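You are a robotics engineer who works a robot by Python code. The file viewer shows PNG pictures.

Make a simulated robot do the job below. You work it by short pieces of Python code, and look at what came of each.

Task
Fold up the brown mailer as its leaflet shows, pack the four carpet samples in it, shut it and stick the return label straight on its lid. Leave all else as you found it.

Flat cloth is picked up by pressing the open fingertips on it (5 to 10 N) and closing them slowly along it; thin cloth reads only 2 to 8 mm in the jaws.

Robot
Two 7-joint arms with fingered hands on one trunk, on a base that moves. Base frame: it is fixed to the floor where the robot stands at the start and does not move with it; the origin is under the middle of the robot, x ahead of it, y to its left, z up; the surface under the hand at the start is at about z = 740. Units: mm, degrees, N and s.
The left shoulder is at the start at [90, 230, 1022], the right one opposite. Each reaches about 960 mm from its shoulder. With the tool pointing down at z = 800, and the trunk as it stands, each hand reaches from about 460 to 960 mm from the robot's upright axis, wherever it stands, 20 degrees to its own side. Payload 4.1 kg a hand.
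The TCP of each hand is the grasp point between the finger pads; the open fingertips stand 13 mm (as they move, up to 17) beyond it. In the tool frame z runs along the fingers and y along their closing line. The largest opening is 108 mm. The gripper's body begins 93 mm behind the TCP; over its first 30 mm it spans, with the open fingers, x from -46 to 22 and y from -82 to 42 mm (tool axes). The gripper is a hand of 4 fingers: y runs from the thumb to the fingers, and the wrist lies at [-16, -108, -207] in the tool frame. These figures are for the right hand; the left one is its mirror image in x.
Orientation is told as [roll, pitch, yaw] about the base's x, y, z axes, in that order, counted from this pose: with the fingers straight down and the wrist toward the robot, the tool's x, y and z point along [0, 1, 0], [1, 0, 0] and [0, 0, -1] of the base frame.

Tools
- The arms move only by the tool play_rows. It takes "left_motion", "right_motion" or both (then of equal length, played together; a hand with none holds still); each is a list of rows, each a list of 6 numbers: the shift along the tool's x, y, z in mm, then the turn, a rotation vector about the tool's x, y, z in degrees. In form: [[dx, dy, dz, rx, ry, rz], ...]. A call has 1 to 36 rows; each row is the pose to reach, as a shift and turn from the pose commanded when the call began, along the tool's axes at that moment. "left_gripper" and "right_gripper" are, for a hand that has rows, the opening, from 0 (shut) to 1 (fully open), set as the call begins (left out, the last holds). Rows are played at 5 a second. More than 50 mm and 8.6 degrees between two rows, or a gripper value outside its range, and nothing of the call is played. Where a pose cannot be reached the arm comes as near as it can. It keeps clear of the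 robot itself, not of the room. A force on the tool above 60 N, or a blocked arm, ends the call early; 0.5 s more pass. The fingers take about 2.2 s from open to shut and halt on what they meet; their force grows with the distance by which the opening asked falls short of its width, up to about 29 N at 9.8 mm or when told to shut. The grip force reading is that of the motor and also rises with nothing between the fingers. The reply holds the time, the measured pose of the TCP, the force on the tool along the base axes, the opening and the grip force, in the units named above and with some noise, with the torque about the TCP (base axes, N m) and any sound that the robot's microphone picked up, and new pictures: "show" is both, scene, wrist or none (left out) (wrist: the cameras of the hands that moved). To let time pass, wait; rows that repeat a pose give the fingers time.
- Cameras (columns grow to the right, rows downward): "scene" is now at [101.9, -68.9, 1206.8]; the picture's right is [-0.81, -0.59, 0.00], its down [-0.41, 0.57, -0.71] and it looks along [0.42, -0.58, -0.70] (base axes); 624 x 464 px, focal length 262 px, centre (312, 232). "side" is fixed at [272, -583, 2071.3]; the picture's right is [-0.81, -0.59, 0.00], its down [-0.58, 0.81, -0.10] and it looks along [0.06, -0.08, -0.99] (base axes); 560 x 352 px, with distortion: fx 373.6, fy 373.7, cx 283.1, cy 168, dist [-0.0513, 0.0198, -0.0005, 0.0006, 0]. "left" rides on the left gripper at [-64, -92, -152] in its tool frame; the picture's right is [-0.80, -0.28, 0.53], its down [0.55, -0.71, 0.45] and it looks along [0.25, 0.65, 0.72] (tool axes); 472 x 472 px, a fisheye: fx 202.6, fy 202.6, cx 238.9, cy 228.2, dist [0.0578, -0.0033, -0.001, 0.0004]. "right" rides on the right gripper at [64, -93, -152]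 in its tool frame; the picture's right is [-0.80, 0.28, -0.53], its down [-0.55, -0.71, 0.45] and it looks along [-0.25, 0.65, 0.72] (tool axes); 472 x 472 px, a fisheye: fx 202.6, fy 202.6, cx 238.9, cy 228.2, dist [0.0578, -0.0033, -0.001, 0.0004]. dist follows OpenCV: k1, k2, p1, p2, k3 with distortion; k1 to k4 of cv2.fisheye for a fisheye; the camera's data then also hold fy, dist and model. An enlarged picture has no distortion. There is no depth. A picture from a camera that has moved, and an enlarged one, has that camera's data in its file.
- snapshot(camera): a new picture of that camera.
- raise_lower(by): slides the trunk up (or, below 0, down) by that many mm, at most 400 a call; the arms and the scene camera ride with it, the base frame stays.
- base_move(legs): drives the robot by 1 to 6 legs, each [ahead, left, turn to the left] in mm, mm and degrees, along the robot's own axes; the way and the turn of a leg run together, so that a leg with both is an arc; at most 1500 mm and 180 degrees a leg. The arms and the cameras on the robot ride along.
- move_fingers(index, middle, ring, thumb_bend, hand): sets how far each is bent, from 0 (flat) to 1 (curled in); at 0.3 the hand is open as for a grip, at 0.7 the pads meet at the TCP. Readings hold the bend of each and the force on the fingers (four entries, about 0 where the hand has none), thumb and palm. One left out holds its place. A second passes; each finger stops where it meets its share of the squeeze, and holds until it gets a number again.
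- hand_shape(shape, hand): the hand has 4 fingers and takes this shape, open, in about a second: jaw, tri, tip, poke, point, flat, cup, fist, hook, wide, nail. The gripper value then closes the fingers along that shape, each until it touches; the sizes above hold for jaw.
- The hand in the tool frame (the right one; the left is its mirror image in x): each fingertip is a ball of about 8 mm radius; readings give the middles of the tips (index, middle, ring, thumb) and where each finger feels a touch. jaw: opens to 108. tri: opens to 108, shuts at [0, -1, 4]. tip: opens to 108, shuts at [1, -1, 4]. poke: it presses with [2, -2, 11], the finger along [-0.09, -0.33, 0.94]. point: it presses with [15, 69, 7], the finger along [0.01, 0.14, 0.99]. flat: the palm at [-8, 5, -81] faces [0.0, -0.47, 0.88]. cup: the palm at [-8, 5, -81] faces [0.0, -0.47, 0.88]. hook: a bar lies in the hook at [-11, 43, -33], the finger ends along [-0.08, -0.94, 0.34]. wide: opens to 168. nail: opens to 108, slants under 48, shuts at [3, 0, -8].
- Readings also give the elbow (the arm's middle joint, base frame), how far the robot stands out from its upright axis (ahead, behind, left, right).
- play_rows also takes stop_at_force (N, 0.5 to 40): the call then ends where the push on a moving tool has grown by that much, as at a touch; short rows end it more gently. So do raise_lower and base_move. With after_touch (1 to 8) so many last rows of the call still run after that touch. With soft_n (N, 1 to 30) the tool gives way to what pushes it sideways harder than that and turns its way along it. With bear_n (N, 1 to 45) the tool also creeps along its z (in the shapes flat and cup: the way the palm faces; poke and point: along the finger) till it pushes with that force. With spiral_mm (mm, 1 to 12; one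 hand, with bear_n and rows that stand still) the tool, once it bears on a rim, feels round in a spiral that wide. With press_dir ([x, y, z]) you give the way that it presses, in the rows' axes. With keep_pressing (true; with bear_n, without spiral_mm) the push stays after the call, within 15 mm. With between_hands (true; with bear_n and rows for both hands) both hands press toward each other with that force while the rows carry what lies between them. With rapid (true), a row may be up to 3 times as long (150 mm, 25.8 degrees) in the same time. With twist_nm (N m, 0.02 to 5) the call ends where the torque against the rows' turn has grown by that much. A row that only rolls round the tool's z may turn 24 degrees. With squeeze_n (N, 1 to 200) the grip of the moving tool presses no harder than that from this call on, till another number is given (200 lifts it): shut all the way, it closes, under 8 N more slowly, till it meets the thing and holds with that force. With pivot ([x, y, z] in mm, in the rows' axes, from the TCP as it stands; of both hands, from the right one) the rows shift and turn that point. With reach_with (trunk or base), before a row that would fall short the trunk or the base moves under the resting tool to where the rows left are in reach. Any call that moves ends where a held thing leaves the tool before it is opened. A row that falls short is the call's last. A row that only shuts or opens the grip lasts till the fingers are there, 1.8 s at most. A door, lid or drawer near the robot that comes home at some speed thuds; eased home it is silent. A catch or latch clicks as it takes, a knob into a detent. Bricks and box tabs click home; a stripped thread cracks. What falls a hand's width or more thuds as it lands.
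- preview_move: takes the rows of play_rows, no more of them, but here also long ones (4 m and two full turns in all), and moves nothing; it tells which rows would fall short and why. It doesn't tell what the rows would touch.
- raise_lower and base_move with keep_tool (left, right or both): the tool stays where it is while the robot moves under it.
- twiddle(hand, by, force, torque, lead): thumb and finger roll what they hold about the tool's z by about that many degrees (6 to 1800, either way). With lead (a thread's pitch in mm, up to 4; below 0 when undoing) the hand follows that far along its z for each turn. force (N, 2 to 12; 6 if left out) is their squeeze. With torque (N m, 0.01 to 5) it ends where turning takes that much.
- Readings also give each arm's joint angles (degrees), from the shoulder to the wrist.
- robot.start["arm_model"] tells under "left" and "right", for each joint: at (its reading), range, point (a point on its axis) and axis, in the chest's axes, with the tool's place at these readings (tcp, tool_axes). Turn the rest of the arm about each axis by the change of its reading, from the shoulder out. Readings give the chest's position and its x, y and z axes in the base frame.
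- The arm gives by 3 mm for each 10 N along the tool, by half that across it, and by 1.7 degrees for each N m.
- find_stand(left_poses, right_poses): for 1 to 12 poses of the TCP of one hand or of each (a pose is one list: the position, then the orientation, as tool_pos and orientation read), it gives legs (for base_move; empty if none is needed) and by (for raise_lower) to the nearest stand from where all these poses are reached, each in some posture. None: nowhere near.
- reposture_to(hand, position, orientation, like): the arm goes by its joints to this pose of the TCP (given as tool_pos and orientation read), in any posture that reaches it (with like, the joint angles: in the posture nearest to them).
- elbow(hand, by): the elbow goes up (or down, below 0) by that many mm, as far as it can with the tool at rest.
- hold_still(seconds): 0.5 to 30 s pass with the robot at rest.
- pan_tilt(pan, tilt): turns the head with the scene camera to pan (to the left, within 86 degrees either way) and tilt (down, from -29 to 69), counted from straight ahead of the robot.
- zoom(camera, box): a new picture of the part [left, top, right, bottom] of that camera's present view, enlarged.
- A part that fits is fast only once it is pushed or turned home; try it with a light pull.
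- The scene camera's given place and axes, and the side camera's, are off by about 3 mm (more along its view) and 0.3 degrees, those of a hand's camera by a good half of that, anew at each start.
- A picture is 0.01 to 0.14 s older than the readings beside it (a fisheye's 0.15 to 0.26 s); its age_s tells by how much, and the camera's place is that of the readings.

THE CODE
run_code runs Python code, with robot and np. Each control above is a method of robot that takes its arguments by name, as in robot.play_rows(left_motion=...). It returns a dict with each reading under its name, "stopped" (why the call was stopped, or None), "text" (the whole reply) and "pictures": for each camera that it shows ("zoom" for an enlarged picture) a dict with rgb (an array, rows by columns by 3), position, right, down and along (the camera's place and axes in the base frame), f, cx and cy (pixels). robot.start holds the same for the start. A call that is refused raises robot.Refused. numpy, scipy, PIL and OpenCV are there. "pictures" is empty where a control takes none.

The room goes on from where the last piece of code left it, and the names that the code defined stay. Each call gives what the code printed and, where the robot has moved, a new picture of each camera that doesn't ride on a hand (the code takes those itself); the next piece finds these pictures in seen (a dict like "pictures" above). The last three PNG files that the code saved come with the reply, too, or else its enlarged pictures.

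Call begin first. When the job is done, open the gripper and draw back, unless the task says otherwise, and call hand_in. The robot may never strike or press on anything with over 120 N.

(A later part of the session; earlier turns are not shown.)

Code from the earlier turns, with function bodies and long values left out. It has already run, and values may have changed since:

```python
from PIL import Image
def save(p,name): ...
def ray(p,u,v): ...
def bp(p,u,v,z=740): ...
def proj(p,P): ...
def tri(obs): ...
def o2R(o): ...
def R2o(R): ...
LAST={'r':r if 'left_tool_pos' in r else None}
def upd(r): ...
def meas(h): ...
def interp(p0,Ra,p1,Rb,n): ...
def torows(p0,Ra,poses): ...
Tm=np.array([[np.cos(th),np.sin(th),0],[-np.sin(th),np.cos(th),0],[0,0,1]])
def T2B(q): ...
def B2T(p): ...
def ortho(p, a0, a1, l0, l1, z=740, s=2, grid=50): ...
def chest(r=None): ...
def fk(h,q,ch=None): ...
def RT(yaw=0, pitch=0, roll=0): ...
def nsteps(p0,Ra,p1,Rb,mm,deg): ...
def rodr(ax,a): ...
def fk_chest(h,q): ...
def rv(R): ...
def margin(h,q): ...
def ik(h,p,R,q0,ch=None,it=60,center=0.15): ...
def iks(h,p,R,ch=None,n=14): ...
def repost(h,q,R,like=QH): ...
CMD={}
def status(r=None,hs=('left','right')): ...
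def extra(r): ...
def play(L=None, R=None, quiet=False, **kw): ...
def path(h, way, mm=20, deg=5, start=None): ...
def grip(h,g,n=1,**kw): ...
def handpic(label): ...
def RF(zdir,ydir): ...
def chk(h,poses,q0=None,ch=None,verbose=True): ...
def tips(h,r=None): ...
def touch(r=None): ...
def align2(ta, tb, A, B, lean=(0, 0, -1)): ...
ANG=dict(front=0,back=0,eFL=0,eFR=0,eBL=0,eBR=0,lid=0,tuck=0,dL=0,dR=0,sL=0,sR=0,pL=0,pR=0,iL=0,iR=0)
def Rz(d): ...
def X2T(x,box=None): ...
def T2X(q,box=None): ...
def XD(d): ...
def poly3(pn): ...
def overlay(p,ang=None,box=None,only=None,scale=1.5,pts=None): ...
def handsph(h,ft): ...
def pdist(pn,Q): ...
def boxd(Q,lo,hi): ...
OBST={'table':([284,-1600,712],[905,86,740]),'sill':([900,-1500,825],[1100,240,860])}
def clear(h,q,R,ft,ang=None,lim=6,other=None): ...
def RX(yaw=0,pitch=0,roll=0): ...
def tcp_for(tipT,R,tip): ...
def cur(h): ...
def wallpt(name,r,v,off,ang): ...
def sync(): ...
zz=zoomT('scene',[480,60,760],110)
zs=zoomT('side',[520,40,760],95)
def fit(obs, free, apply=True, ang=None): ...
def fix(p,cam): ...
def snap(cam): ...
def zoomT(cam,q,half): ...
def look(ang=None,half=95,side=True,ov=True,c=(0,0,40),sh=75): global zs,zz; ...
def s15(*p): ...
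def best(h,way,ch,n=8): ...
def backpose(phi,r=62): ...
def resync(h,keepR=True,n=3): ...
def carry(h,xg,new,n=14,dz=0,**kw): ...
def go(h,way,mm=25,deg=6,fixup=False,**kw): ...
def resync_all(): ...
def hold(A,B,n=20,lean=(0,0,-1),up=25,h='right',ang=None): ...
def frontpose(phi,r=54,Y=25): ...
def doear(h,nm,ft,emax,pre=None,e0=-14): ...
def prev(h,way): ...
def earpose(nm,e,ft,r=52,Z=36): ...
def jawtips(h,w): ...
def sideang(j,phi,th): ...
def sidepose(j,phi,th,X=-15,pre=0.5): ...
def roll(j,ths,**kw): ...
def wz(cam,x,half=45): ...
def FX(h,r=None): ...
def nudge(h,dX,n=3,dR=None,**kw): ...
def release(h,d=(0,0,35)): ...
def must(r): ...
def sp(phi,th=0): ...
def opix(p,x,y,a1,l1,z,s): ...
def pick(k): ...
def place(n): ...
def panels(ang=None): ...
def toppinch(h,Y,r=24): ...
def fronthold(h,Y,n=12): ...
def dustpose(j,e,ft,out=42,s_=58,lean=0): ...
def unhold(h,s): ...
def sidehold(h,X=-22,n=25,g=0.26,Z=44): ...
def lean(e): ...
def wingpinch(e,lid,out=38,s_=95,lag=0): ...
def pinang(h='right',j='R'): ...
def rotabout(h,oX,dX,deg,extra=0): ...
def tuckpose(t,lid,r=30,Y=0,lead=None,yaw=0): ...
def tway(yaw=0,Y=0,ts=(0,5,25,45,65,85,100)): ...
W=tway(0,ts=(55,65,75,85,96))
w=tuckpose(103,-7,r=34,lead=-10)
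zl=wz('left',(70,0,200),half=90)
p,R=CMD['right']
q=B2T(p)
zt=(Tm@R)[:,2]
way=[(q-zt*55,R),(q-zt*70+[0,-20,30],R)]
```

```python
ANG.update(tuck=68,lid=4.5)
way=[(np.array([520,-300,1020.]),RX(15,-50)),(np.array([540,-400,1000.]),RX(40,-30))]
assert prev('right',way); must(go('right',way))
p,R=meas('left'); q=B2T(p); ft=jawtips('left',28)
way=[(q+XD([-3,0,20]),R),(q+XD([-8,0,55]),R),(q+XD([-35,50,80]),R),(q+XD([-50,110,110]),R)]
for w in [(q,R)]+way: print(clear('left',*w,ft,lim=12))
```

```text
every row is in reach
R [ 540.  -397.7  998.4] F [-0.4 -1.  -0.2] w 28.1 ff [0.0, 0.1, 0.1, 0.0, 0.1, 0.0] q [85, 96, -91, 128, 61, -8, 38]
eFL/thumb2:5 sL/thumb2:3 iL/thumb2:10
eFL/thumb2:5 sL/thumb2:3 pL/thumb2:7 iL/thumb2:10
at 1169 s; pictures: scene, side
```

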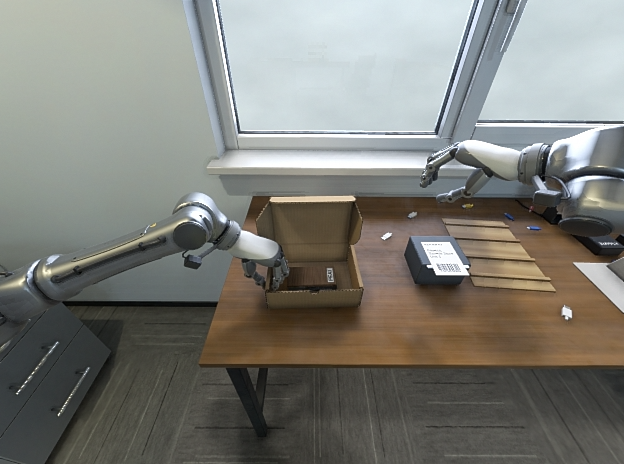

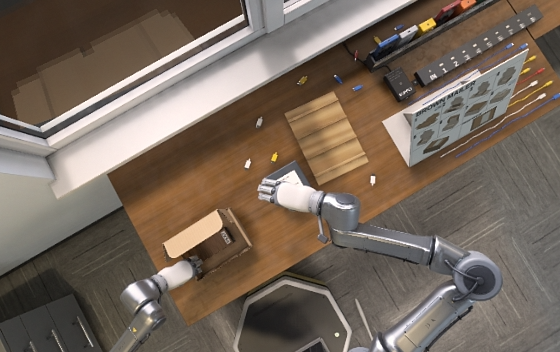

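```python
CMD['left']=meas('left'); grip('left',0.26,5,quiet=True); status(hs=('left',))
release('left',XD([-5,0,55]))
must(go('left',way[2:],quiet=True)); status()
look(ANG,half=110,c=(20,0,90))
```

```text
!! off target left [-1.  -0.  -7.4]
L [453.  -48.5 774. ] F [-0.3  1.2  0.2] w 29.1 ff [0.0, 0.2, 0.0, 0.0, 0.0, 0.1] q [48, 53, -48, 121, 89, -61, -23]
L [396.3  60.7 889.7] F [ 0.4 -0.1 -0.2] w 29.1 ff [0.0, 0.0, 0.1, 0.0, 0.0, 0.1] q [44, 75, -30, 131, 112, -65, -28]
R [ 539.7 -397.   998. ] F [0.7 0.6 0.6] w 28.1 ff [0.0, 0.1, 0.0, 0.0, 0.0, 0.0] q [85, 96, -90, 129, 61, -8, 38]
at 1176 s; pictures: scene, side, a.png, b.png
```

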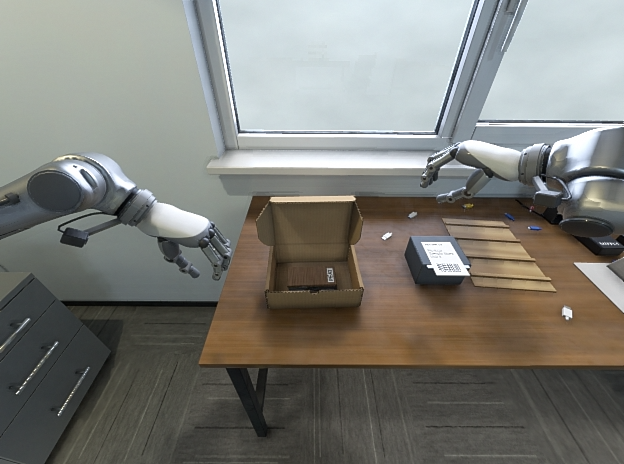

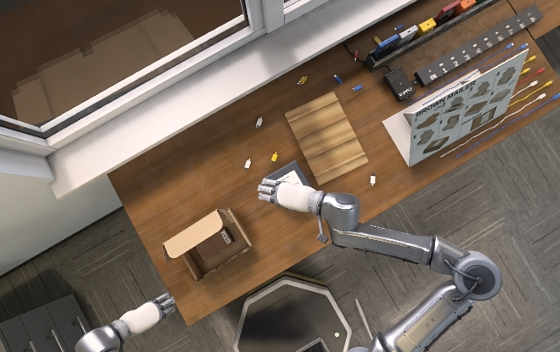

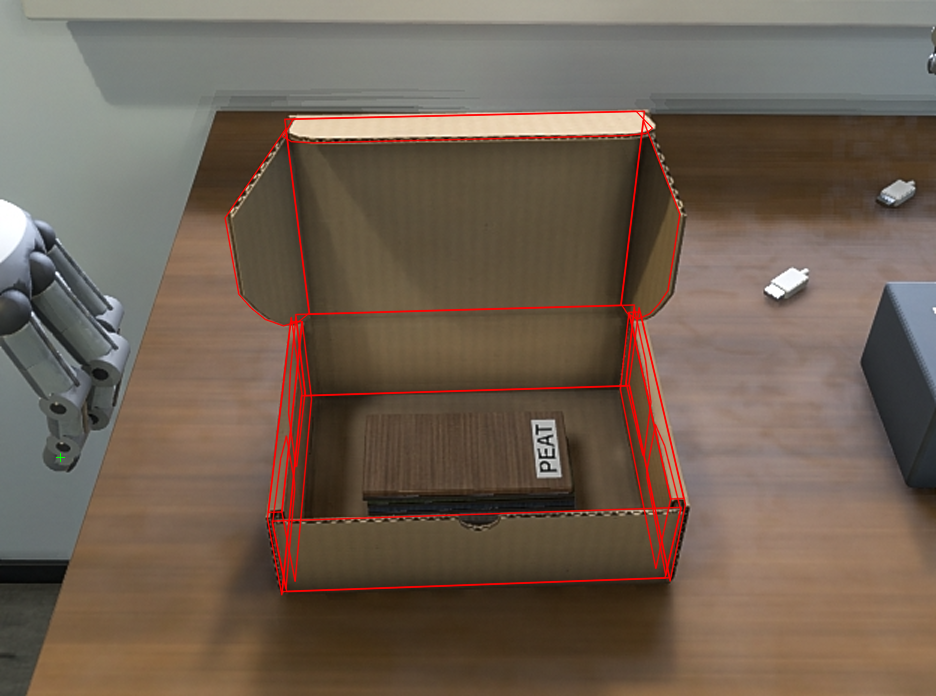

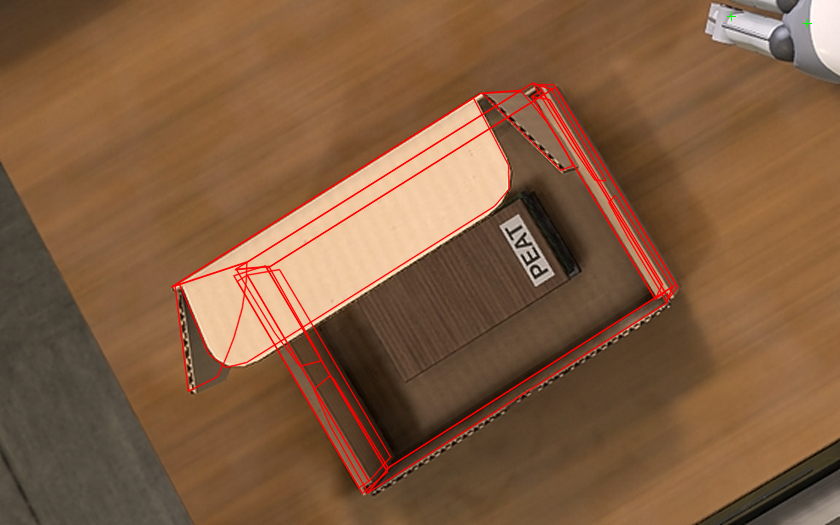

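```python
fit([(zz,('front',0,105.5),s15(283,591)),(zz,('front',0,-105.5),s15(672,577)),(zz,('front',68,105.5),s15(269,521)),(zz,('front',68,-105.5),s15(686,507)),(zz,('lid',143,97),s15(287,117)),(zz,('lid',143,-97),s15(646,110)),(zz,('dL',59,117),s15(228,216)),(zz,('dR',59,117),s15(684,214)),(zs,('dL',59,117),s15(193,391)),(zs,('dR',59,117),s15(566,171)),(zs,('lid',143,97),s15(177,286)),(zs,('lid',143,-97),s15(482,95)),(zz,('tuck',61,0),s15(471,137)),(zs,('front',68,105.5),s15(370,495)),(zs,('front',68,-105.5),s15(675,301)),(zz,('lid',0,0),s15(465,310))],['a','l','psi','lid','dL','dR','tuck','front','back'])
def sqpose(h,e,lid,off=0,tilt=48,ds=0,s0=105):
    j=h[0].upper(); s=1 if h=='left' else -1; ft=jawtips(h,0)
    A={'d'+j:e,'lid':lid}; A95={'d'+j:95,'lid':lid}
    Pi=wallpt('d'+j,25,s0+4+ds,-9.3,A95); Pm=wallpt('d'+j,8,s0-4+ds,-9.3,A95)
    ul=panels(A)['lid'][1]; nl=panels(A)['lid'][3]
    up=ul*np.cos(np.radians(25))-nl*np.sin(np.radians(25))
    lean=XD(-up*np.cos(np.radians(tilt))+np.array([0,-s,0])*np.sin(np.radians(tilt)))
    q,R=align2(ft[1],ft[0],Pm,Pi,lean)
    q=q+wallpt('d'+j,25,s0+4+ds,-9.3,A)-Pi+XD([0,s*off,0])
    return q,R
L0=ANG['lid']; e0={'left':ANG['dL'],'right':ANG['dR']}
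for h in ('left','right'):
    way=[sqpose(h,e0[h],L0,40),sqpose(h,e0[h],L0),sqpose(h,95,L0)]+[sqpose(h,95,l) for l in (20,35,55)]
    print(h,LAST['r'][h+'_joint angles'])
    for b in best(h,way,None,n=10)[:4]: print('  ',b)
    for w,l,e in zip(way,(L0,L0,L0,20,35,55),(e0[h],e0[h],95,95,95,95)): print(w[0],clear(h,*w,jawtips(h,0),{'lid':l,'d'+h[0].upper():e},lim=10))
print(OBST)
```

```text
{'a': 497.7, 'l': -145.7, 'psi': 3.3, 'lid': 2.5, 'dL': 61.3, 'dR': 77.7, 'tuck': 67.3, 'front': 86.2, 'back': 87.5} res [4, 0, -3, 1, 3, 1, -2, 1, 0, 2, 1, 1, 0, 2, 0, 0, -1, 0, -1, -1, -2, 0, 1, -1, 1, 0, 0, -1, -4, 1, 2, 1]
left [44.5, 74.9, -29.9, 131.0, 112.3, -64.8, -28.2]
   (42, [41, 45, -26, 72, -46, 69, 129], [25, 52, -35, 102, -38, 42, 70], 847)
   (38, [57, 63, -70, 81, -3, 54, 102], [32, 61, -50, 106, -17, 34, 52], 905)
   (24, [37, 36, -2, 92, 113, -77, -23], [18, 31, -3, 120, 104, -63, -68], 757)
   (14, [94, 62, -113, 76, -149, -62, -88], [73, 72, -91, 105, -150, -38, -153], 1091)
[553.5  23.6 912.3] 
[555.8 -16.4 912.3] dL/index2:0 dL/middle2:10
[548.3 -29.9 912.3] lid/middle2:3 lid/ring2:7 dL/index2:1 dL/middle2:1 dL/ring2:7
[518.3 -31.6 901.6] lid/middle2:3 lid/ring2:7 dL/middle2:1 dL/index2:1 dL/ring2:7
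[496.2 -32.9 885.5] lid/middle2:3 lid/ring2:7 dL/index2:0 dL/middle2:0 dL/ring2:7
[474.5 -34.2 856.3] lid/middle2:3 lid/ring2:7 dL/middle2:0 dL/index2:0 dL/ring2:7
right [84.9, 96.2, -90.5, 128.6, 60.6, -7.8, 38.3]
   (44, [59, 59, -70, 73, -5, 63, 103], [34, 61, -51, 100, -16, 44, 52], 914)
   (31, [41, 34, -1, 85, 115, -84, -27], [20, 30, 1, 113, 110, -71, -72], 763)
[ 567.2 -302.   912.3] 
[ 564.9 -262.1  912.3] lid/middle2:8 dR/index2:0 dR/middle2:6
[ 561.2 -254.9  912.3] lid/middle2:3 lid/ring2:7 dR/middle2:0 dR/index2:0 dR/ring2:7
[ 531.3 -256.7  901.6] lid/middle2:3 lid/ring2:7 dR/index2:0 dR/middle2:0 dR/ring2:7
[ 509.1 -257.9  885.5] lid/middle2:3 lid/ring2:7 dR/middle2:0 dR/index2:1 dR/ring2:7
[ 487.4 -259.2  856.3] lid/middle2:3 lid/ring2:7 dR/middle2:0 dR/index2:0 dR/ring2:7
{'table': ([284, -1600, 712], [905, 86, 740]), 'sill': ([900, -1500, 825], [1100, 240, 860]), 'cabinet': ([200, 560, 0], [900, 1200, 700]), 'disp': ([462, -535, 740], [615, -400, 812])}
at 1176 s; pictures: none, as the robot has not moved
```

```python
qL,RL=sqpose('left',e0['left'],L0,40); qR,RR=sqpose('right',e0['right'],L0,40)
must(go('left',(np.array([430,180,990.]),None),left_gripper=0.0,squeeze_n=200,quiet=True))
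grip('right',0.0,5,squeeze_n=200,quiet=True)
repost('left',qL+XD([-30,130,80]),RL,like=[57,70,-70,85,-3,54,102])
repost('right',qR+XD([-20,-100,90]),RR,like=[59,70,-70,80,-5,63,103])
PL=path('left',[(qL+XD([0,30,10]),RL),(qL,RL)]); PR=path('right',[(qR+XD([0,-30,10]),RR),(qR,RR)])
must(play(L=PL,R=PR))
resync_all() if False else None
print(T2X(tips('left')),T2X(tips('right')))
look(ANG,half=125,c=(20,0,90),sh=90)
```

```text
ik [ 59.  78. -70.  80.   1.  69. 105.] 0.0
left None [518.3 151.7 992.5] [60.2, 79.2, -71.4, 81.0, 2.6, 68.7, 104.6] chest 1050.7
ik [ 65.  71. -73.  71.   0.  75. 107.] 0.0
right None [ 553.7 -403.  1003.9] [68.7, 72.8, -76.8, 73.2, 2.9, 73.7, 106.4] chest 1039.5
L [553.4  24.4 910.2] F [0.1 0.6 0.5] w 0.0 ff [0.0, 0.0, 0.0, 0.0, 0.0, 0.0] q [61, 66, -75, 84, 2, 53, 100]
R [ 566.8 -299.   910.1] F [ 0.1  0.4 -0.1] w 0.0 ff [0.0, 0.1, 0.0, 0.0, 0.0, 0.0] q [64, 62, -77, 77, 1, 61, 101]
[[ 57.7 157.  175. ]
 [ 73.6 173.5 161.2]
 [ 91.9 167.4 158.3]
 [ 62.9 164.4 172. ]] [[  52.9 -145.6  176.6]
 [  67.4 -163.   161.1]
 [  85.2 -157.   158. ]
 [  59.7 -154.   176.3]]
at 1190 s; pictures: scene, side, a.png, b.png
```

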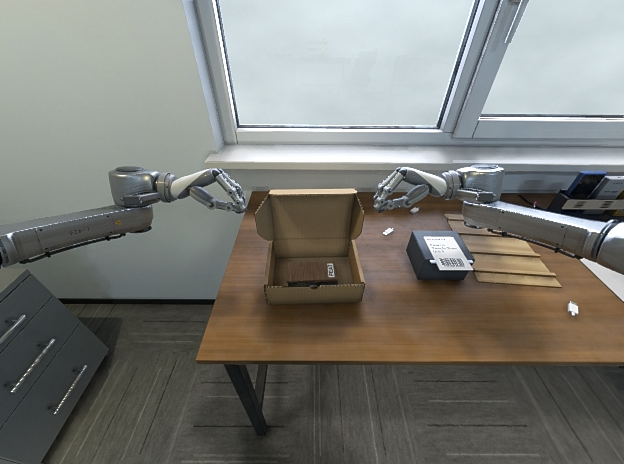

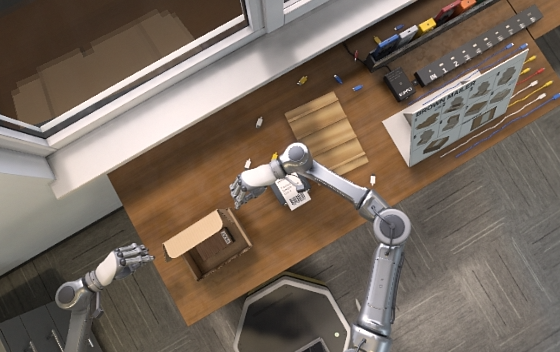

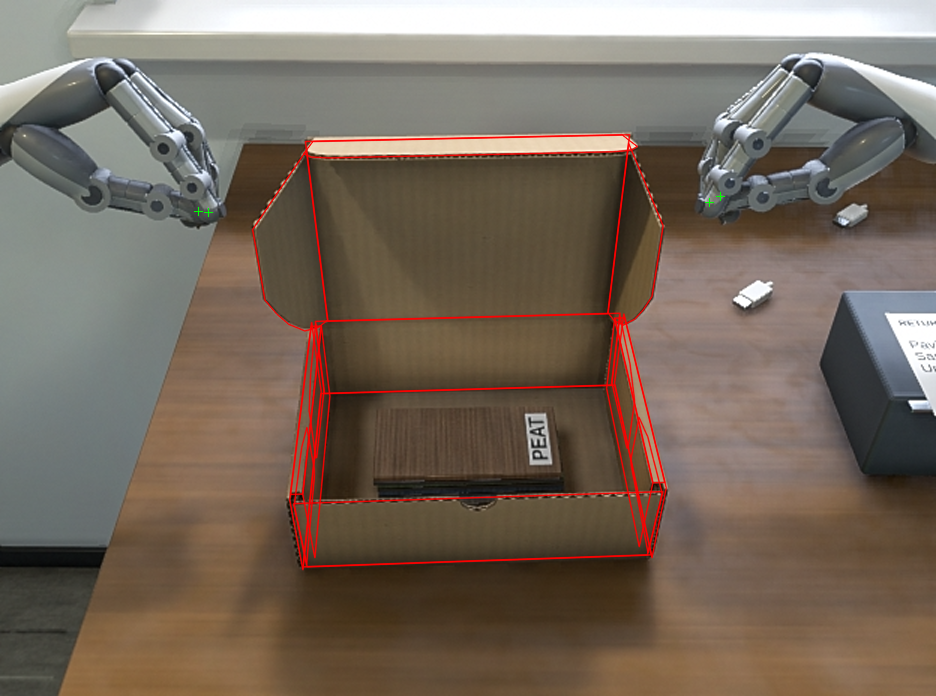

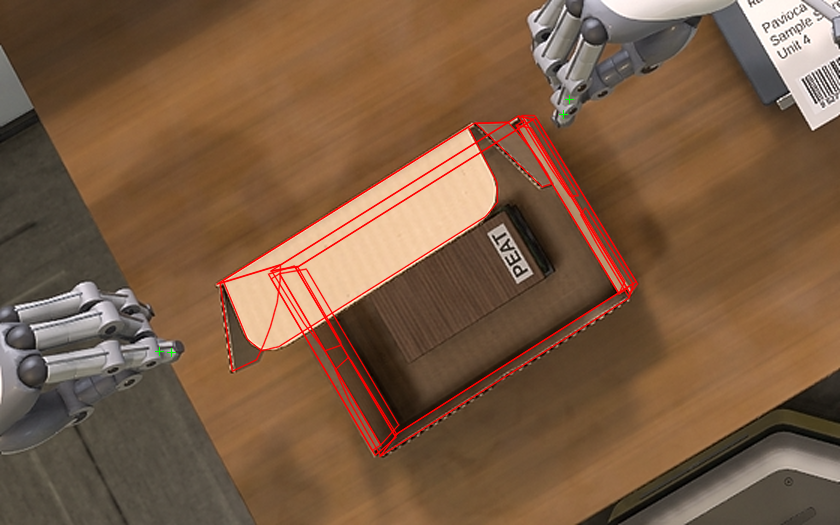

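```python
r=play(L=[CMD['left']]*4,R=[CMD['right']]*4,left_gripper=0.12,right_gripper=0.12)
FT={h:np.array(r[h+'_fingertips']) for h in('left','right')}; print(FT)
def sqpose(h,e,lid,off=0,tilt=48,ds=0,s0=105,e1=95):
    j=h[0].upper(); s=1 if h=='left' else -1; ft=FT[h]
    A={'d'+j:e,'lid':lid}; A95={'d'+j:e1,'lid':lid}
    Pi=wallpt('d'+j,25,s0+4+ds,-9.3,A95); Pm=wallpt('d'+j,8,s0-4+ds,-9.3,A95)
    ul=panels(A)['lid'][1]; nl=panels(A)['lid'][3]
    up=ul*np.cos(np.radians(25))-nl*np.sin(np.radians(25))
    lean=XD(-up*np.cos(np.radians(tilt))+np.array([0,-s,0])*np.sin(np.radians(tilt)))
    q,R=align2(ft[1],ft[0],Pm,Pi,lean)
    q=q+wallpt('d'+j,25,s0+4+ds,-9.3,A)-Pi+XD([0,s*off,0])
    return q,R
for h in FT:
    for e in (e0[h],95):
        w=sqpose(h,e,L0); print(h,e,w[0],clear(h,*w,FT[h],{'d'+h[0].upper():e},lim=12))
def both(wl,wr,n=None,mm=10,deg=4,**kw):
    # lists of waypoints of equal length, played in step
    PL=[];PR=[];sl=CMD['left'];sr=CMD['right']
    for a,b in zip(wl,wr):
        a=(T2B(a[0]),a[1]);b=(T2B(b[0]),b[1])
        k=max(nsteps(*sl,*a,mm,deg),nsteps(*sr,*b,mm,deg))
        PL+=interp(*sl,*a,k);PR+=interp(*sr,*b,k);sl=a;sr=b
    return play(L=PL,R=PR,**kw)
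r=both([sqpose('left',e0['left'],L0,6)],[sqpose('right',e0['right'],L0,6)],stop_at_force=3)
print(T2X(tips('left')),T2X(tips('right')))
look(ANG,half=100,c=(20,0,110),sh=70)
```

```text
L [553.4  25.  910.3] F [-0.2  0.2 -0.9] w 13.6 ff [0.1, 0.1, 0.1, 0.0, 0.0, 0.0] q [61, 66, -75, 84, 2, 53, 100]
R [ 566.8 -299.1  910.2] F [ 0.  -0.1  0.4] w 12.3 ff [0.1, 0.0, 0.0, 0.1, 0.0, 0.0] q [64, 62, -77, 77, 1, 61, 101]
{'left': array([[ -7.9,  13.8,   4.3],
       [  9.5,  14.2,   3.6],
       [ 28.3,  14.3,   0.2],
       [ -0.2, -16.2,   2.3]]), 'right': array([[  9. ,  14.7,   4.4],
       [-11. ,  14.1,   3.8],
       [-26.2,  14.9,   0.1],
       [  0. , -15.2,   2.3]])}
left 61.273689812835 [553.1 -12.2 908.1] dL/index2:1 dL/middle2:10
left 95 [545.6 -25.7 908.1] lid/middle2:4 lid/ring2:6 lid/index1:11 lid/index2:11 dL/index2:0 dL/middle2:1 dL/ring2:6 dL/index1:11
right 77.71658169410367 [ 563.1 -266.9  907.7] lid/middle2:8 dR/index2:0 dR/middle2:6
right 95 [ 559.4 -259.8  907.7] lid/middle2:3 lid/ring2:4 lid/index1:12 dR/middle2:0 dR/index2:1 dR/ring2:4 dR/index1:12
L [553.8  -5.4 908.6] F [0.5 0.3 0.8] w 13.6 ff [0.0, 0.1, 0.1, 0.1, 0.0, 0.0] q [62, 62, -75, 83, 2, 54, 100]
R [ 563.  -272.   907.3] F [ 0.  -0.1  0.4] w 12.3 ff [0.0, 0.0, 0.0, 0.0, 0.0, 0.0] q [64, 58, -76, 75, 0, 63, 98]
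[[ 61.2 124.  177.2]
 [ 76.9 125.3 169.8]
 [ 94.5 128.9 163.2]
 [ 57.1 145.9 155.6]] [[  53.6 -116.4  176.8]
 [  71.6 -117.9  168.2]
 [  86.6 -120.7  164.5]
 [  52.1 -138.3  154.6]]
at 1194 s; pictures: scene, side, a.png, b.png
```

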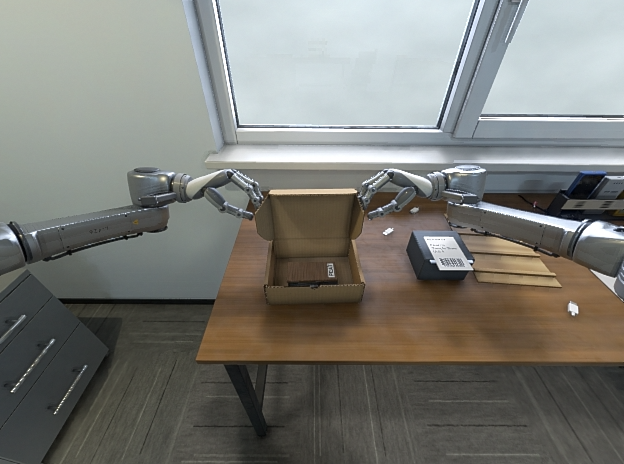

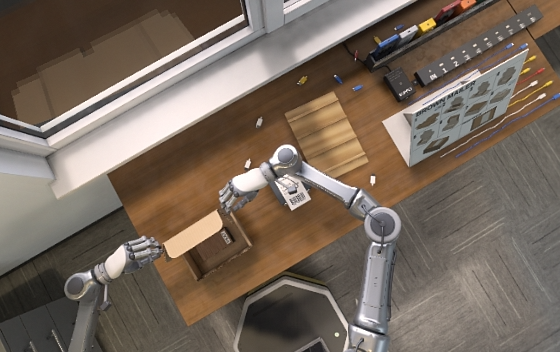

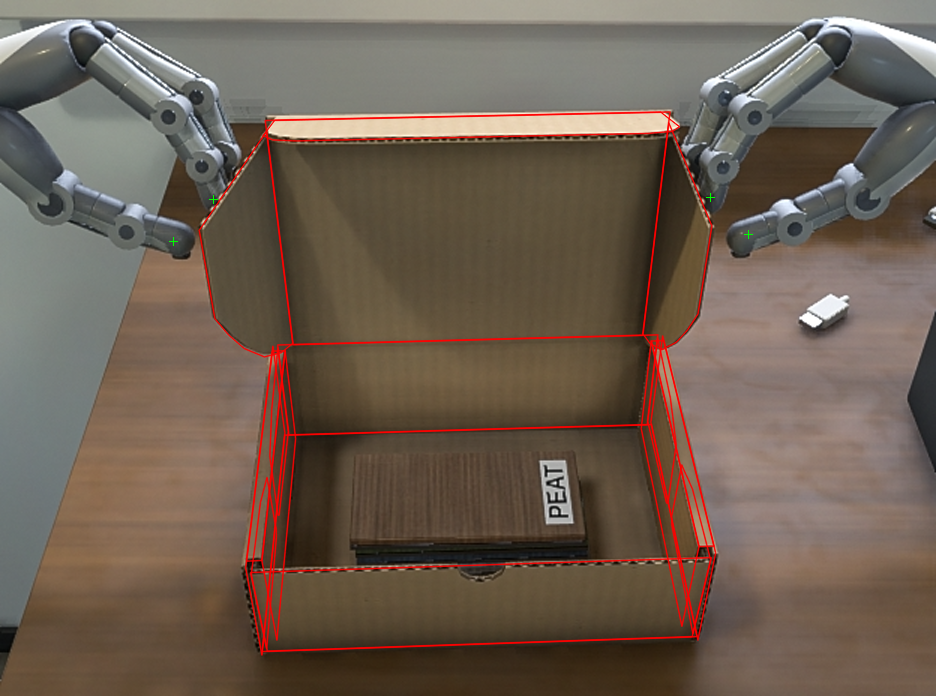

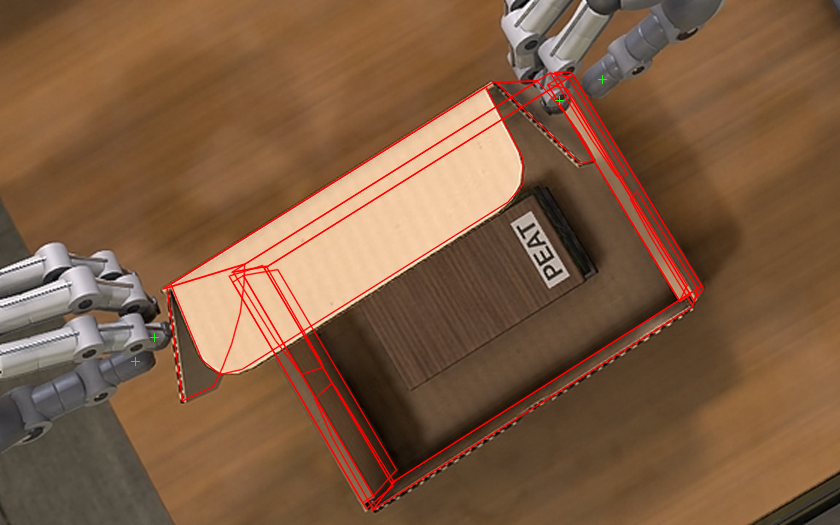

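```python
fr=(0,0.33,0.66,1,1,1)
offs=(0,-0.3,-0.7,-1,-1,-1)
r=both([sqpose('left',e0['left']+(95-e0['left'])*f,L0,o) for f,o in zip(fr,offs)],[sqpose('right',e0['right']+(95-e0['right'])*f,L0,o) for f,o in zip(fr,offs)],mm=2,stop_at_force=12)
print(FX('left'),FX('right'));print(T2X(tips('left'))[:2],T2X(tips('right'))[:2])
look(dict(dL=95,dR=95),half=100,c=(20,0,110),sh=70)
```

```text
L [546.1 -24.4 907.1] F [-0.5  6.4  0.6] w 13.5 ff [3.7, 2.8, 0.1, 0.0, 0.0, 0.0] q [62, 62, -75, 86, 1, 50, 100]
R [ 560.1 -260.3  908.3] F [ 1.2 -6.2 -0.7] w 11.9 ff [1.7, 3.9, 0.0, 0.0, 0.0, 0.0] q [64, 58, -76, 77, 0, 60, 99]
[0.4 5.7 0.5] [-0.  -5.6 -0.6]
[[ 52.5 106.3 175.6]
 [ 67.9 108.2 167.1]] [[  51.5 -104.5  177.9]
 [  68.5 -107.4  168.9]]
at 1197 s; pictures: scene, side, a.png, b.png
```

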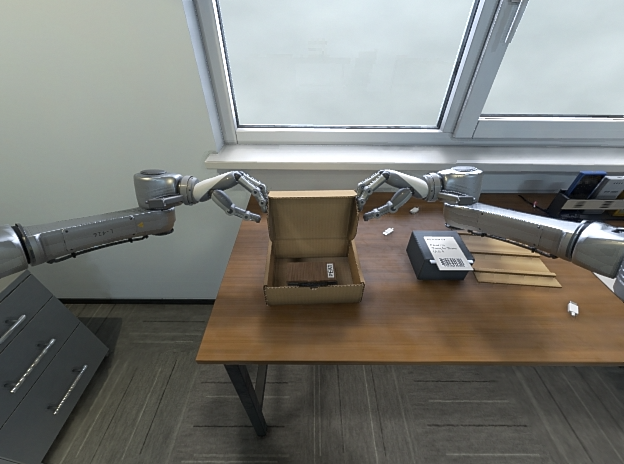

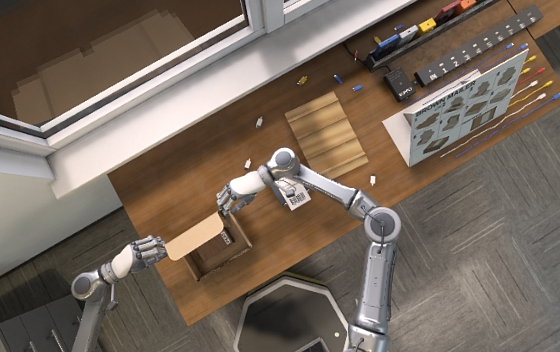

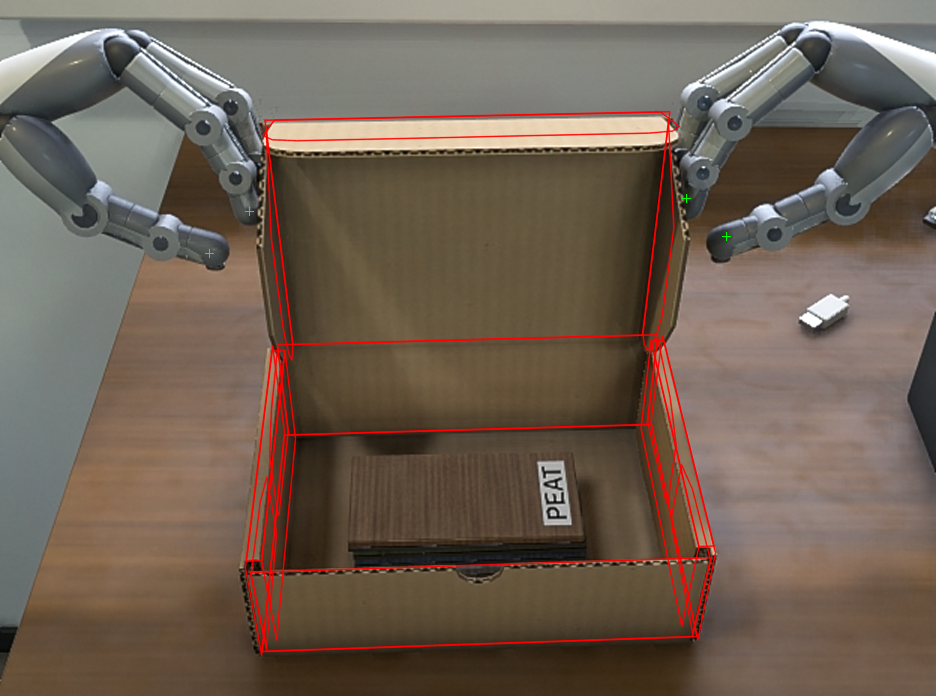

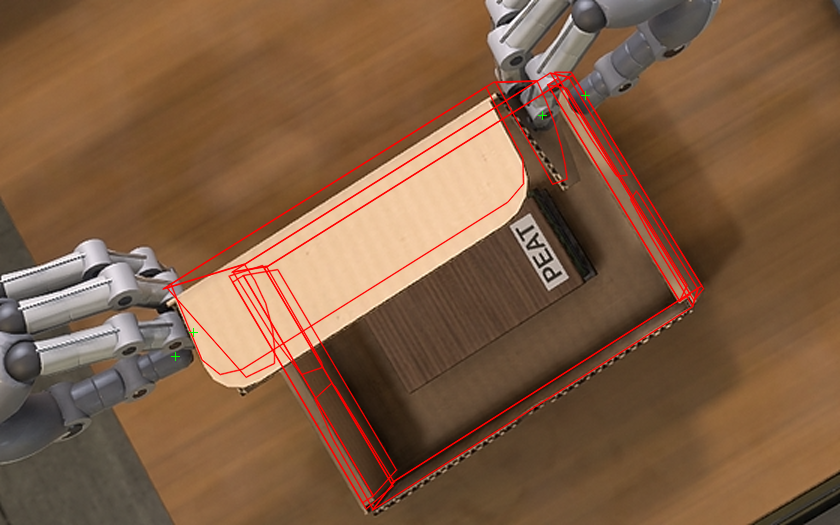

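```python
b,A=fit([(zz,('front',0,105.5),s15(257,652)),(zz,('front',0,-105.5),s15(696,637)),(zz,('front',68,105.5),s15(241,571)),(zz,('front',68,-105.5),s15(714,556)),(zz,('lid',143,97),s15(263,122)),(zz,('lid',143,-97),s15(668,115)),(zz,('dL',59,117),s15(259,246)),(zz,('dR',59,117),s15(688,236)),(zs,('dL',59,117),s15(243,393)),(zs,('dR',59,117),s15(565,188)),(zs,('lid',143,97),s15(168,303)),(zs,('lid',143,-97),s15(496,96)),(zz,('tuck',61,0),s15(471,151)),(zs,('front',68,105.5),s15(371,514)),(zs,('front',68,-105.5),s15(694,306))],['a','l','psi','lid','dL','dR','tuck'],apply=False,ang=dict(dL=90,dR=90))
r=both([sqpose('left',102,L0,-0.3,e1=102)]*3,[sqpose('right',106,L0,0,e1=106)]*3,mm=1.5,deg=2,stop_at_force=8)
print(FX('left'),FX('right'));print(T2X(tips('left'))[:2],T2X(tips('right'))[:2])
look(dict(dL=95,dR=95,lid=A['lid']),half=100,c=(20,0,110),sh=70)
```

```text
{'a': 496.7, 'l': -144.6, 'psi': 3.4, 'lid': 4.5, 'dL': 90.9, 'dR': 88.7, 'tuck': 68.2} res [5, 1, -4, 0, 4, 2, -4, 2, -2, 3, 0, 2, -1, 1, -1, 1, 0, -1, 1, -1, -1, -2, 0, -2, 0, 0, 0, -1, -2, 2]
L [544.9 -25.7 908.4] F [-1.   7.8 -0.9] w 13.7 ff [4.9, 2.7, 0.0, 0.1, 0.0, 0.0] q [61, 65, -74, 92, 0, 40, 102]
R [ 557.1 -259.6  910.5] F [ 1.8 -8.7  1. ] w 11.2 ff [1.7, 7.0, 0.0, 0.0, 0.0, 0.1] q [64, 64, -76, 87, -2, 46, 103]
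[-0.1  8.4 -0.6] [ 0.6 -8.3  1.8]
[[ 52.4 103.4 175.9]
 [ 68.5 106.8 168.4]] [[  51.3 -102.2  177.4]
 [  67.4 -106.2  170.5]]
at 1199 s; pictures: scene, side, a.png, b.png
```

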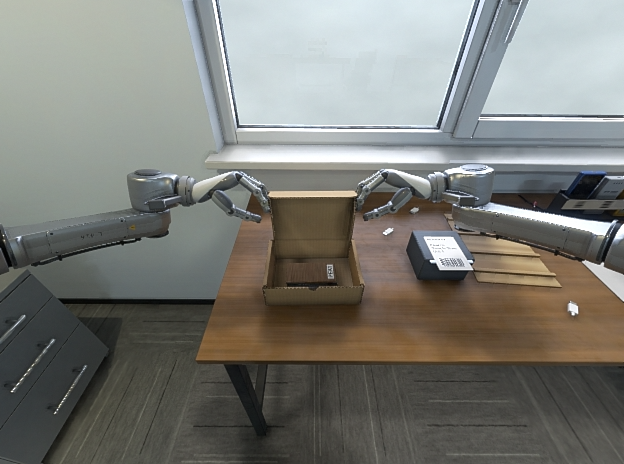

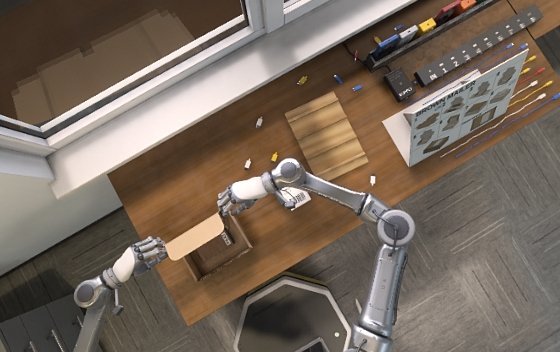

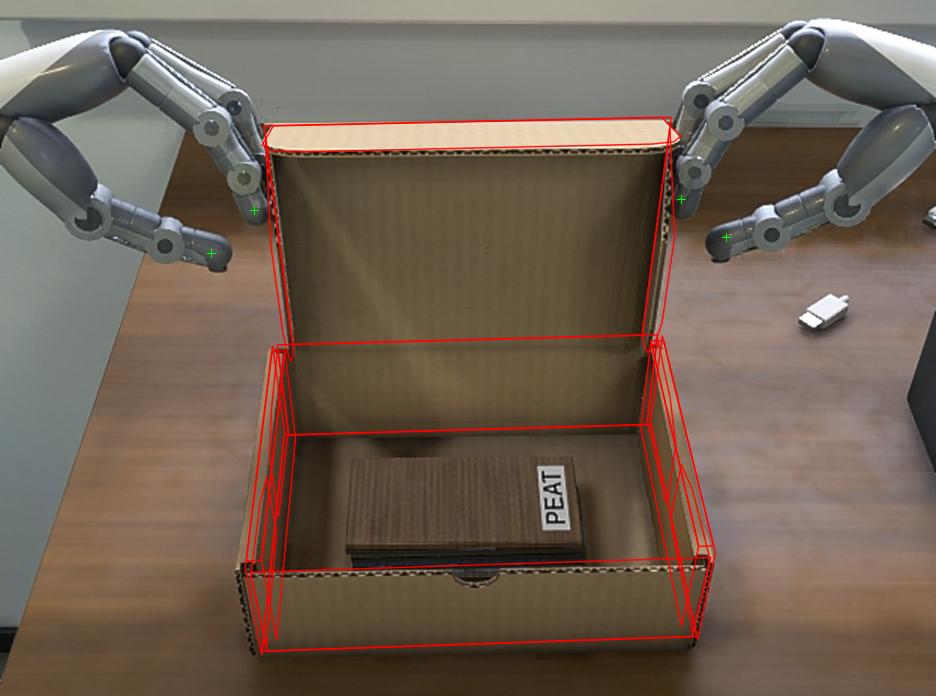

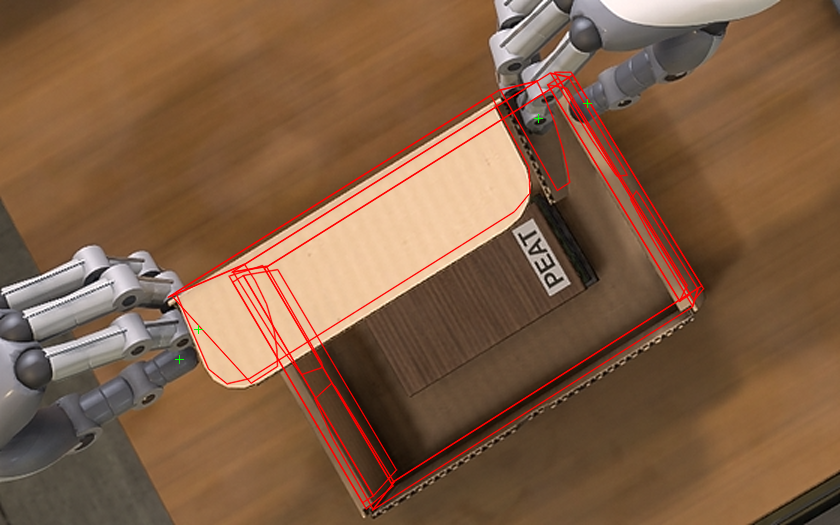

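```python
fit([(zz,('front',0,105.5),s15(254,654)),(zz,('front',0,-105.5),s15(692,645)),(zz,('front',68,105.5),s15(238,574)),(zz,('front',68,-105.5),s15(710,565)),(zz,('lid',143,97),s15(263,124)),(zz,('lid',143,-97),s15(668,119)),(zs,('lid',143,97),s15(169,302)),(zs,('lid',143,-97),s15(498,100)),(zz,('tuck',61,0),s15(471,152)),(zs,('front',68,105.5),s15(372,517)),(zs,('front',68,-105.5),s15(696,314))],['a','l','psi','lid','tuck'],ang=dict(dL=98,dR=98))
def swing(d,dr=0,k=None):
    o=panels()['lid'][0]; ul=panels()['lid'][1]; out={}
    k=k or int(np.ceil(abs(d)/2.5))
    for h in('left','right'):
        p,R=CMD[h]; q=B2T(p); W=[]
        for t in np.linspace(0,1,k+1)[1:]:
            Q=rodr(XD([0,1,0]),np.radians(-d*t)); q1=q-XD(ul)*dr*min(1,t*4)
            W.append((T2B(X2T(o)+Q@(q1-X2T(o))),Tm.T@Q@Tm@R))
        out[h]=W+[W[-1]]*2
    ANG['lid']+=d
    return out
S=swing(25,1.5)
r=play(L=S['left'],R=S['right'],stop_at_force=8); print(FX('left'),FX('right'))
look(None,half=100,c=(20,0,100),sh=70)
```

```text
{'a': 493.8, 'l': -144.1, 'psi': 2.7, 'lid': 4.0, 'tuck': 68.3} res [4, 1, -3, 0, 4, 2, -2, 0, -1, 2, 1, 1, -1, -1, 1, -2, -1, 0, -1, 0, -2, 2]
L [504.6 -28.2 890.1] F [-0.5  8.6  1.9] w 15.5 ff [3.8, 5.1, 0.1, 0.0, 0.1, 0.1] q [47, 67, -61, 104, -6, 32, 79]
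R [ 517.  -260.9  891.8] F [  0.9 -10.3   3.2] w 10.0 ff [3.6, 6.7, 0.0, 0.0, 0.0, 0.1] q [49, 67, -62, 100, -6, 37, 78]
[-1.1  7.9  2.1] [ 0.7 -9.6  3.6]
at 1202 s; pictures: scene, side, a.png, b.png
```

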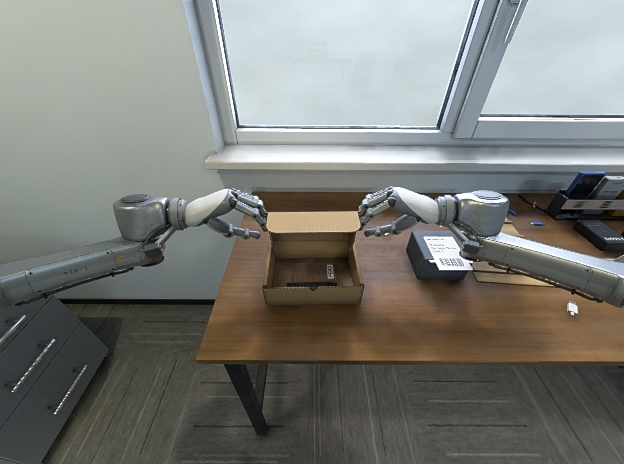

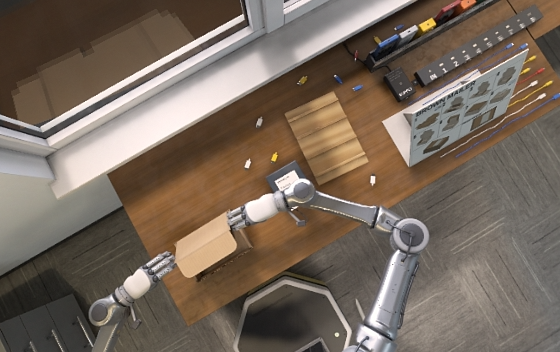

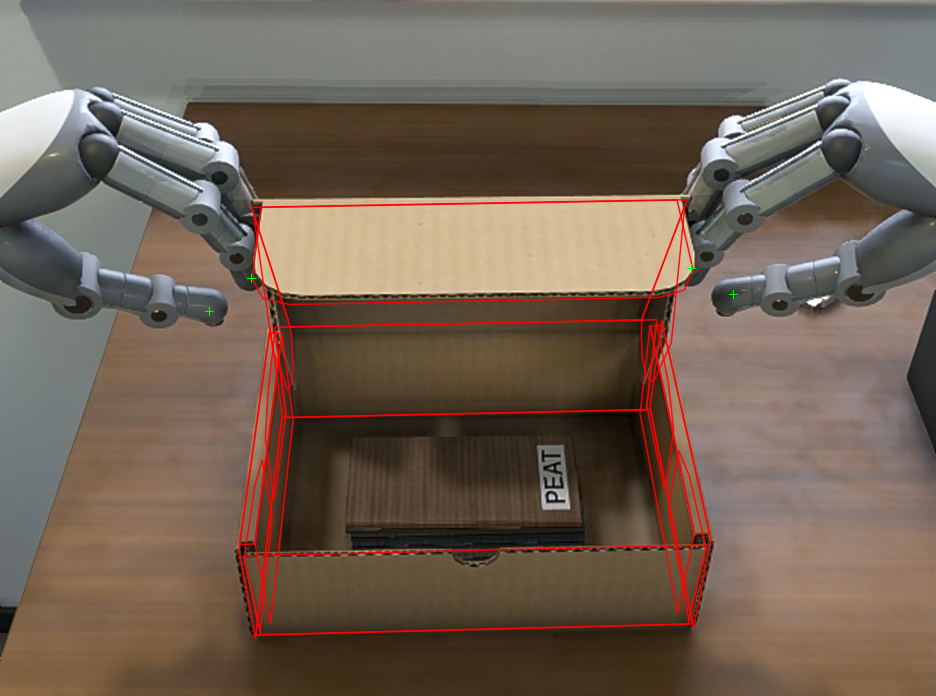

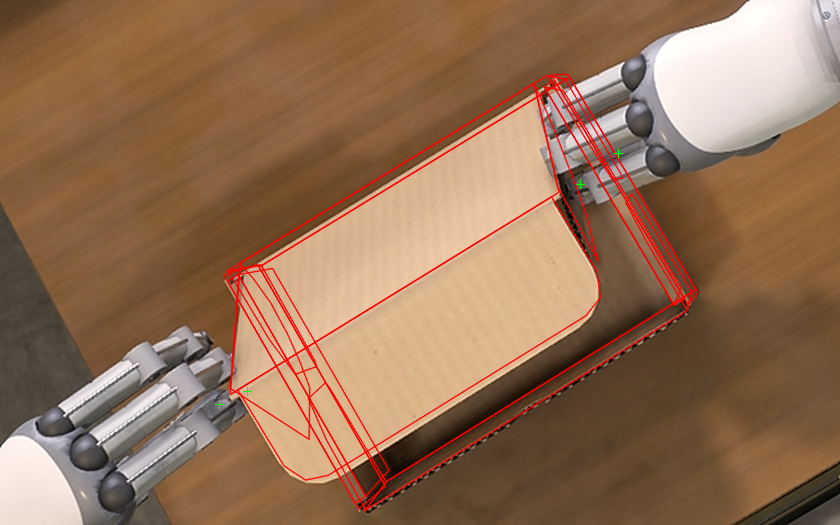

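```python
a=wz('left',(50,100,75),half=45); b=wz('right',(50,-100,75),half=45)
Image.fromarray(np.hstack([a['rgb'],b['rgb']])).save('a.png')
Image.fromarray(zoomT('scene',X2T((20,0,80)),60)['rgb']).resize((936,696)).save('b.png')
```

```text
at 1202 s; pictures: a.png, b.png
```

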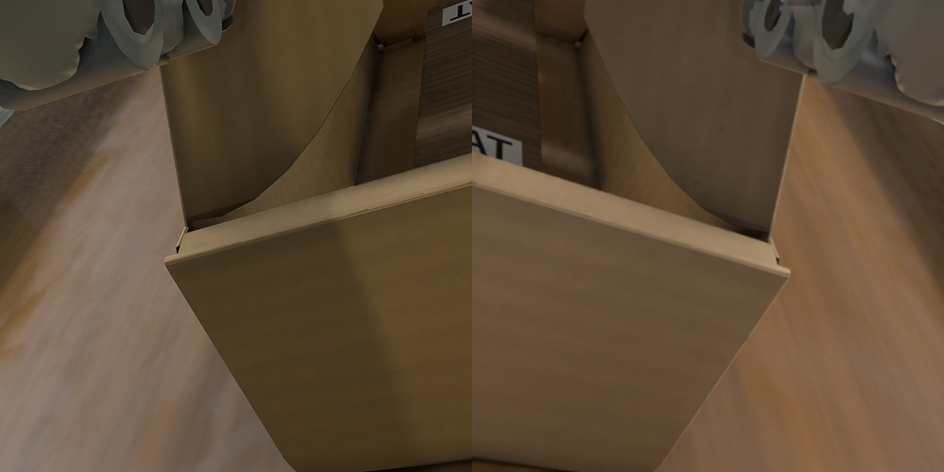

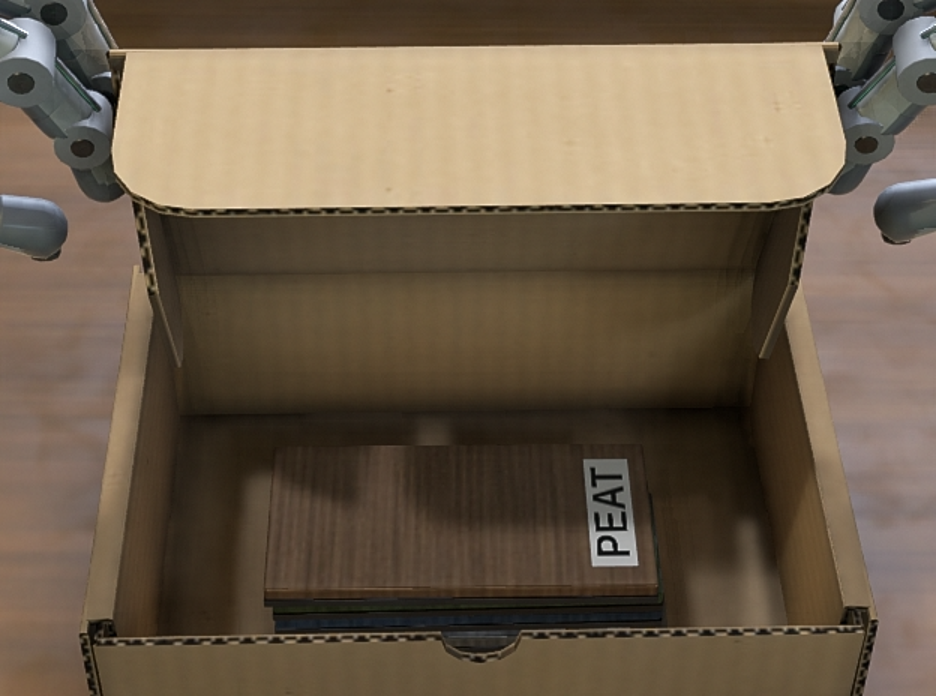

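```python
S=swing(28,0.5)
for h in S: print(h,clear(h,B2T(S[h][-1][0]),S[h][-1][1],FT[h],lim=25))
r=play(L=S['left'],R=S['right'],stop_at_force=6); print(FX('left'),FX('right'))
look(None,half=100,c=(0,0,80),sh=70)
a=wz('left',(0,100,85),half=75); b=wz('right',(0,-100,85),half=75)
Image.fromarray(np.hstack([a['rgb'],b['rgb']])).save('c.png')
```

```text
left lid/middle2:-1 lid/index2:5 lid/index1:5 lid/ring2:8 lid/middle1:13 lid/ring1:23 tuck/index1:9 tuck/index2:10 tuck/middle1:19 tuck/middle2:19 dL/index2:-4 dL/middle2:-2 dL/index1:5 dL/ring2:8 dL/middle1:13 dL/thumb2:20 dL/ring1:23 sL/thumb2:23 pL/thumb2:23
right lid/middle2:-1 lid/index2:5 lid/index1:5 lid/ring2:9 lid/middle1:15 lid/ring1:24 tuck/index1:9 tuck/index2:9 tuck/middle1:20 tuck/middle2:21 dR/index2:-3 dR/middle2:-1 dR/index1:6 dR/ring2:9 dR/middle1:15 dR/thumb2:21 dR/ring1:24
L [475.2 -29.3 852.4] F [-1.5  8.4  0.9] w 13.1 ff [4.6, 4.5, 0.0, 0.0, 0.0, 0.0] q [29, 62, -47, 110, -14, 30, 51]
R [ 487.3 -260.5  853.4] F [ 0.7 -8.1  1.8] w 11.0 ff [4.1, 6.5, 0.0, 0.0, 0.0, 0.0] q [31, 63, -48, 107, -14, 35, 49]
[-0.9  8.6  1.1] [-0.7 -8.7  1.7]
at 1205 s; pictures: scene, side, a.png, b.png, c.png
```

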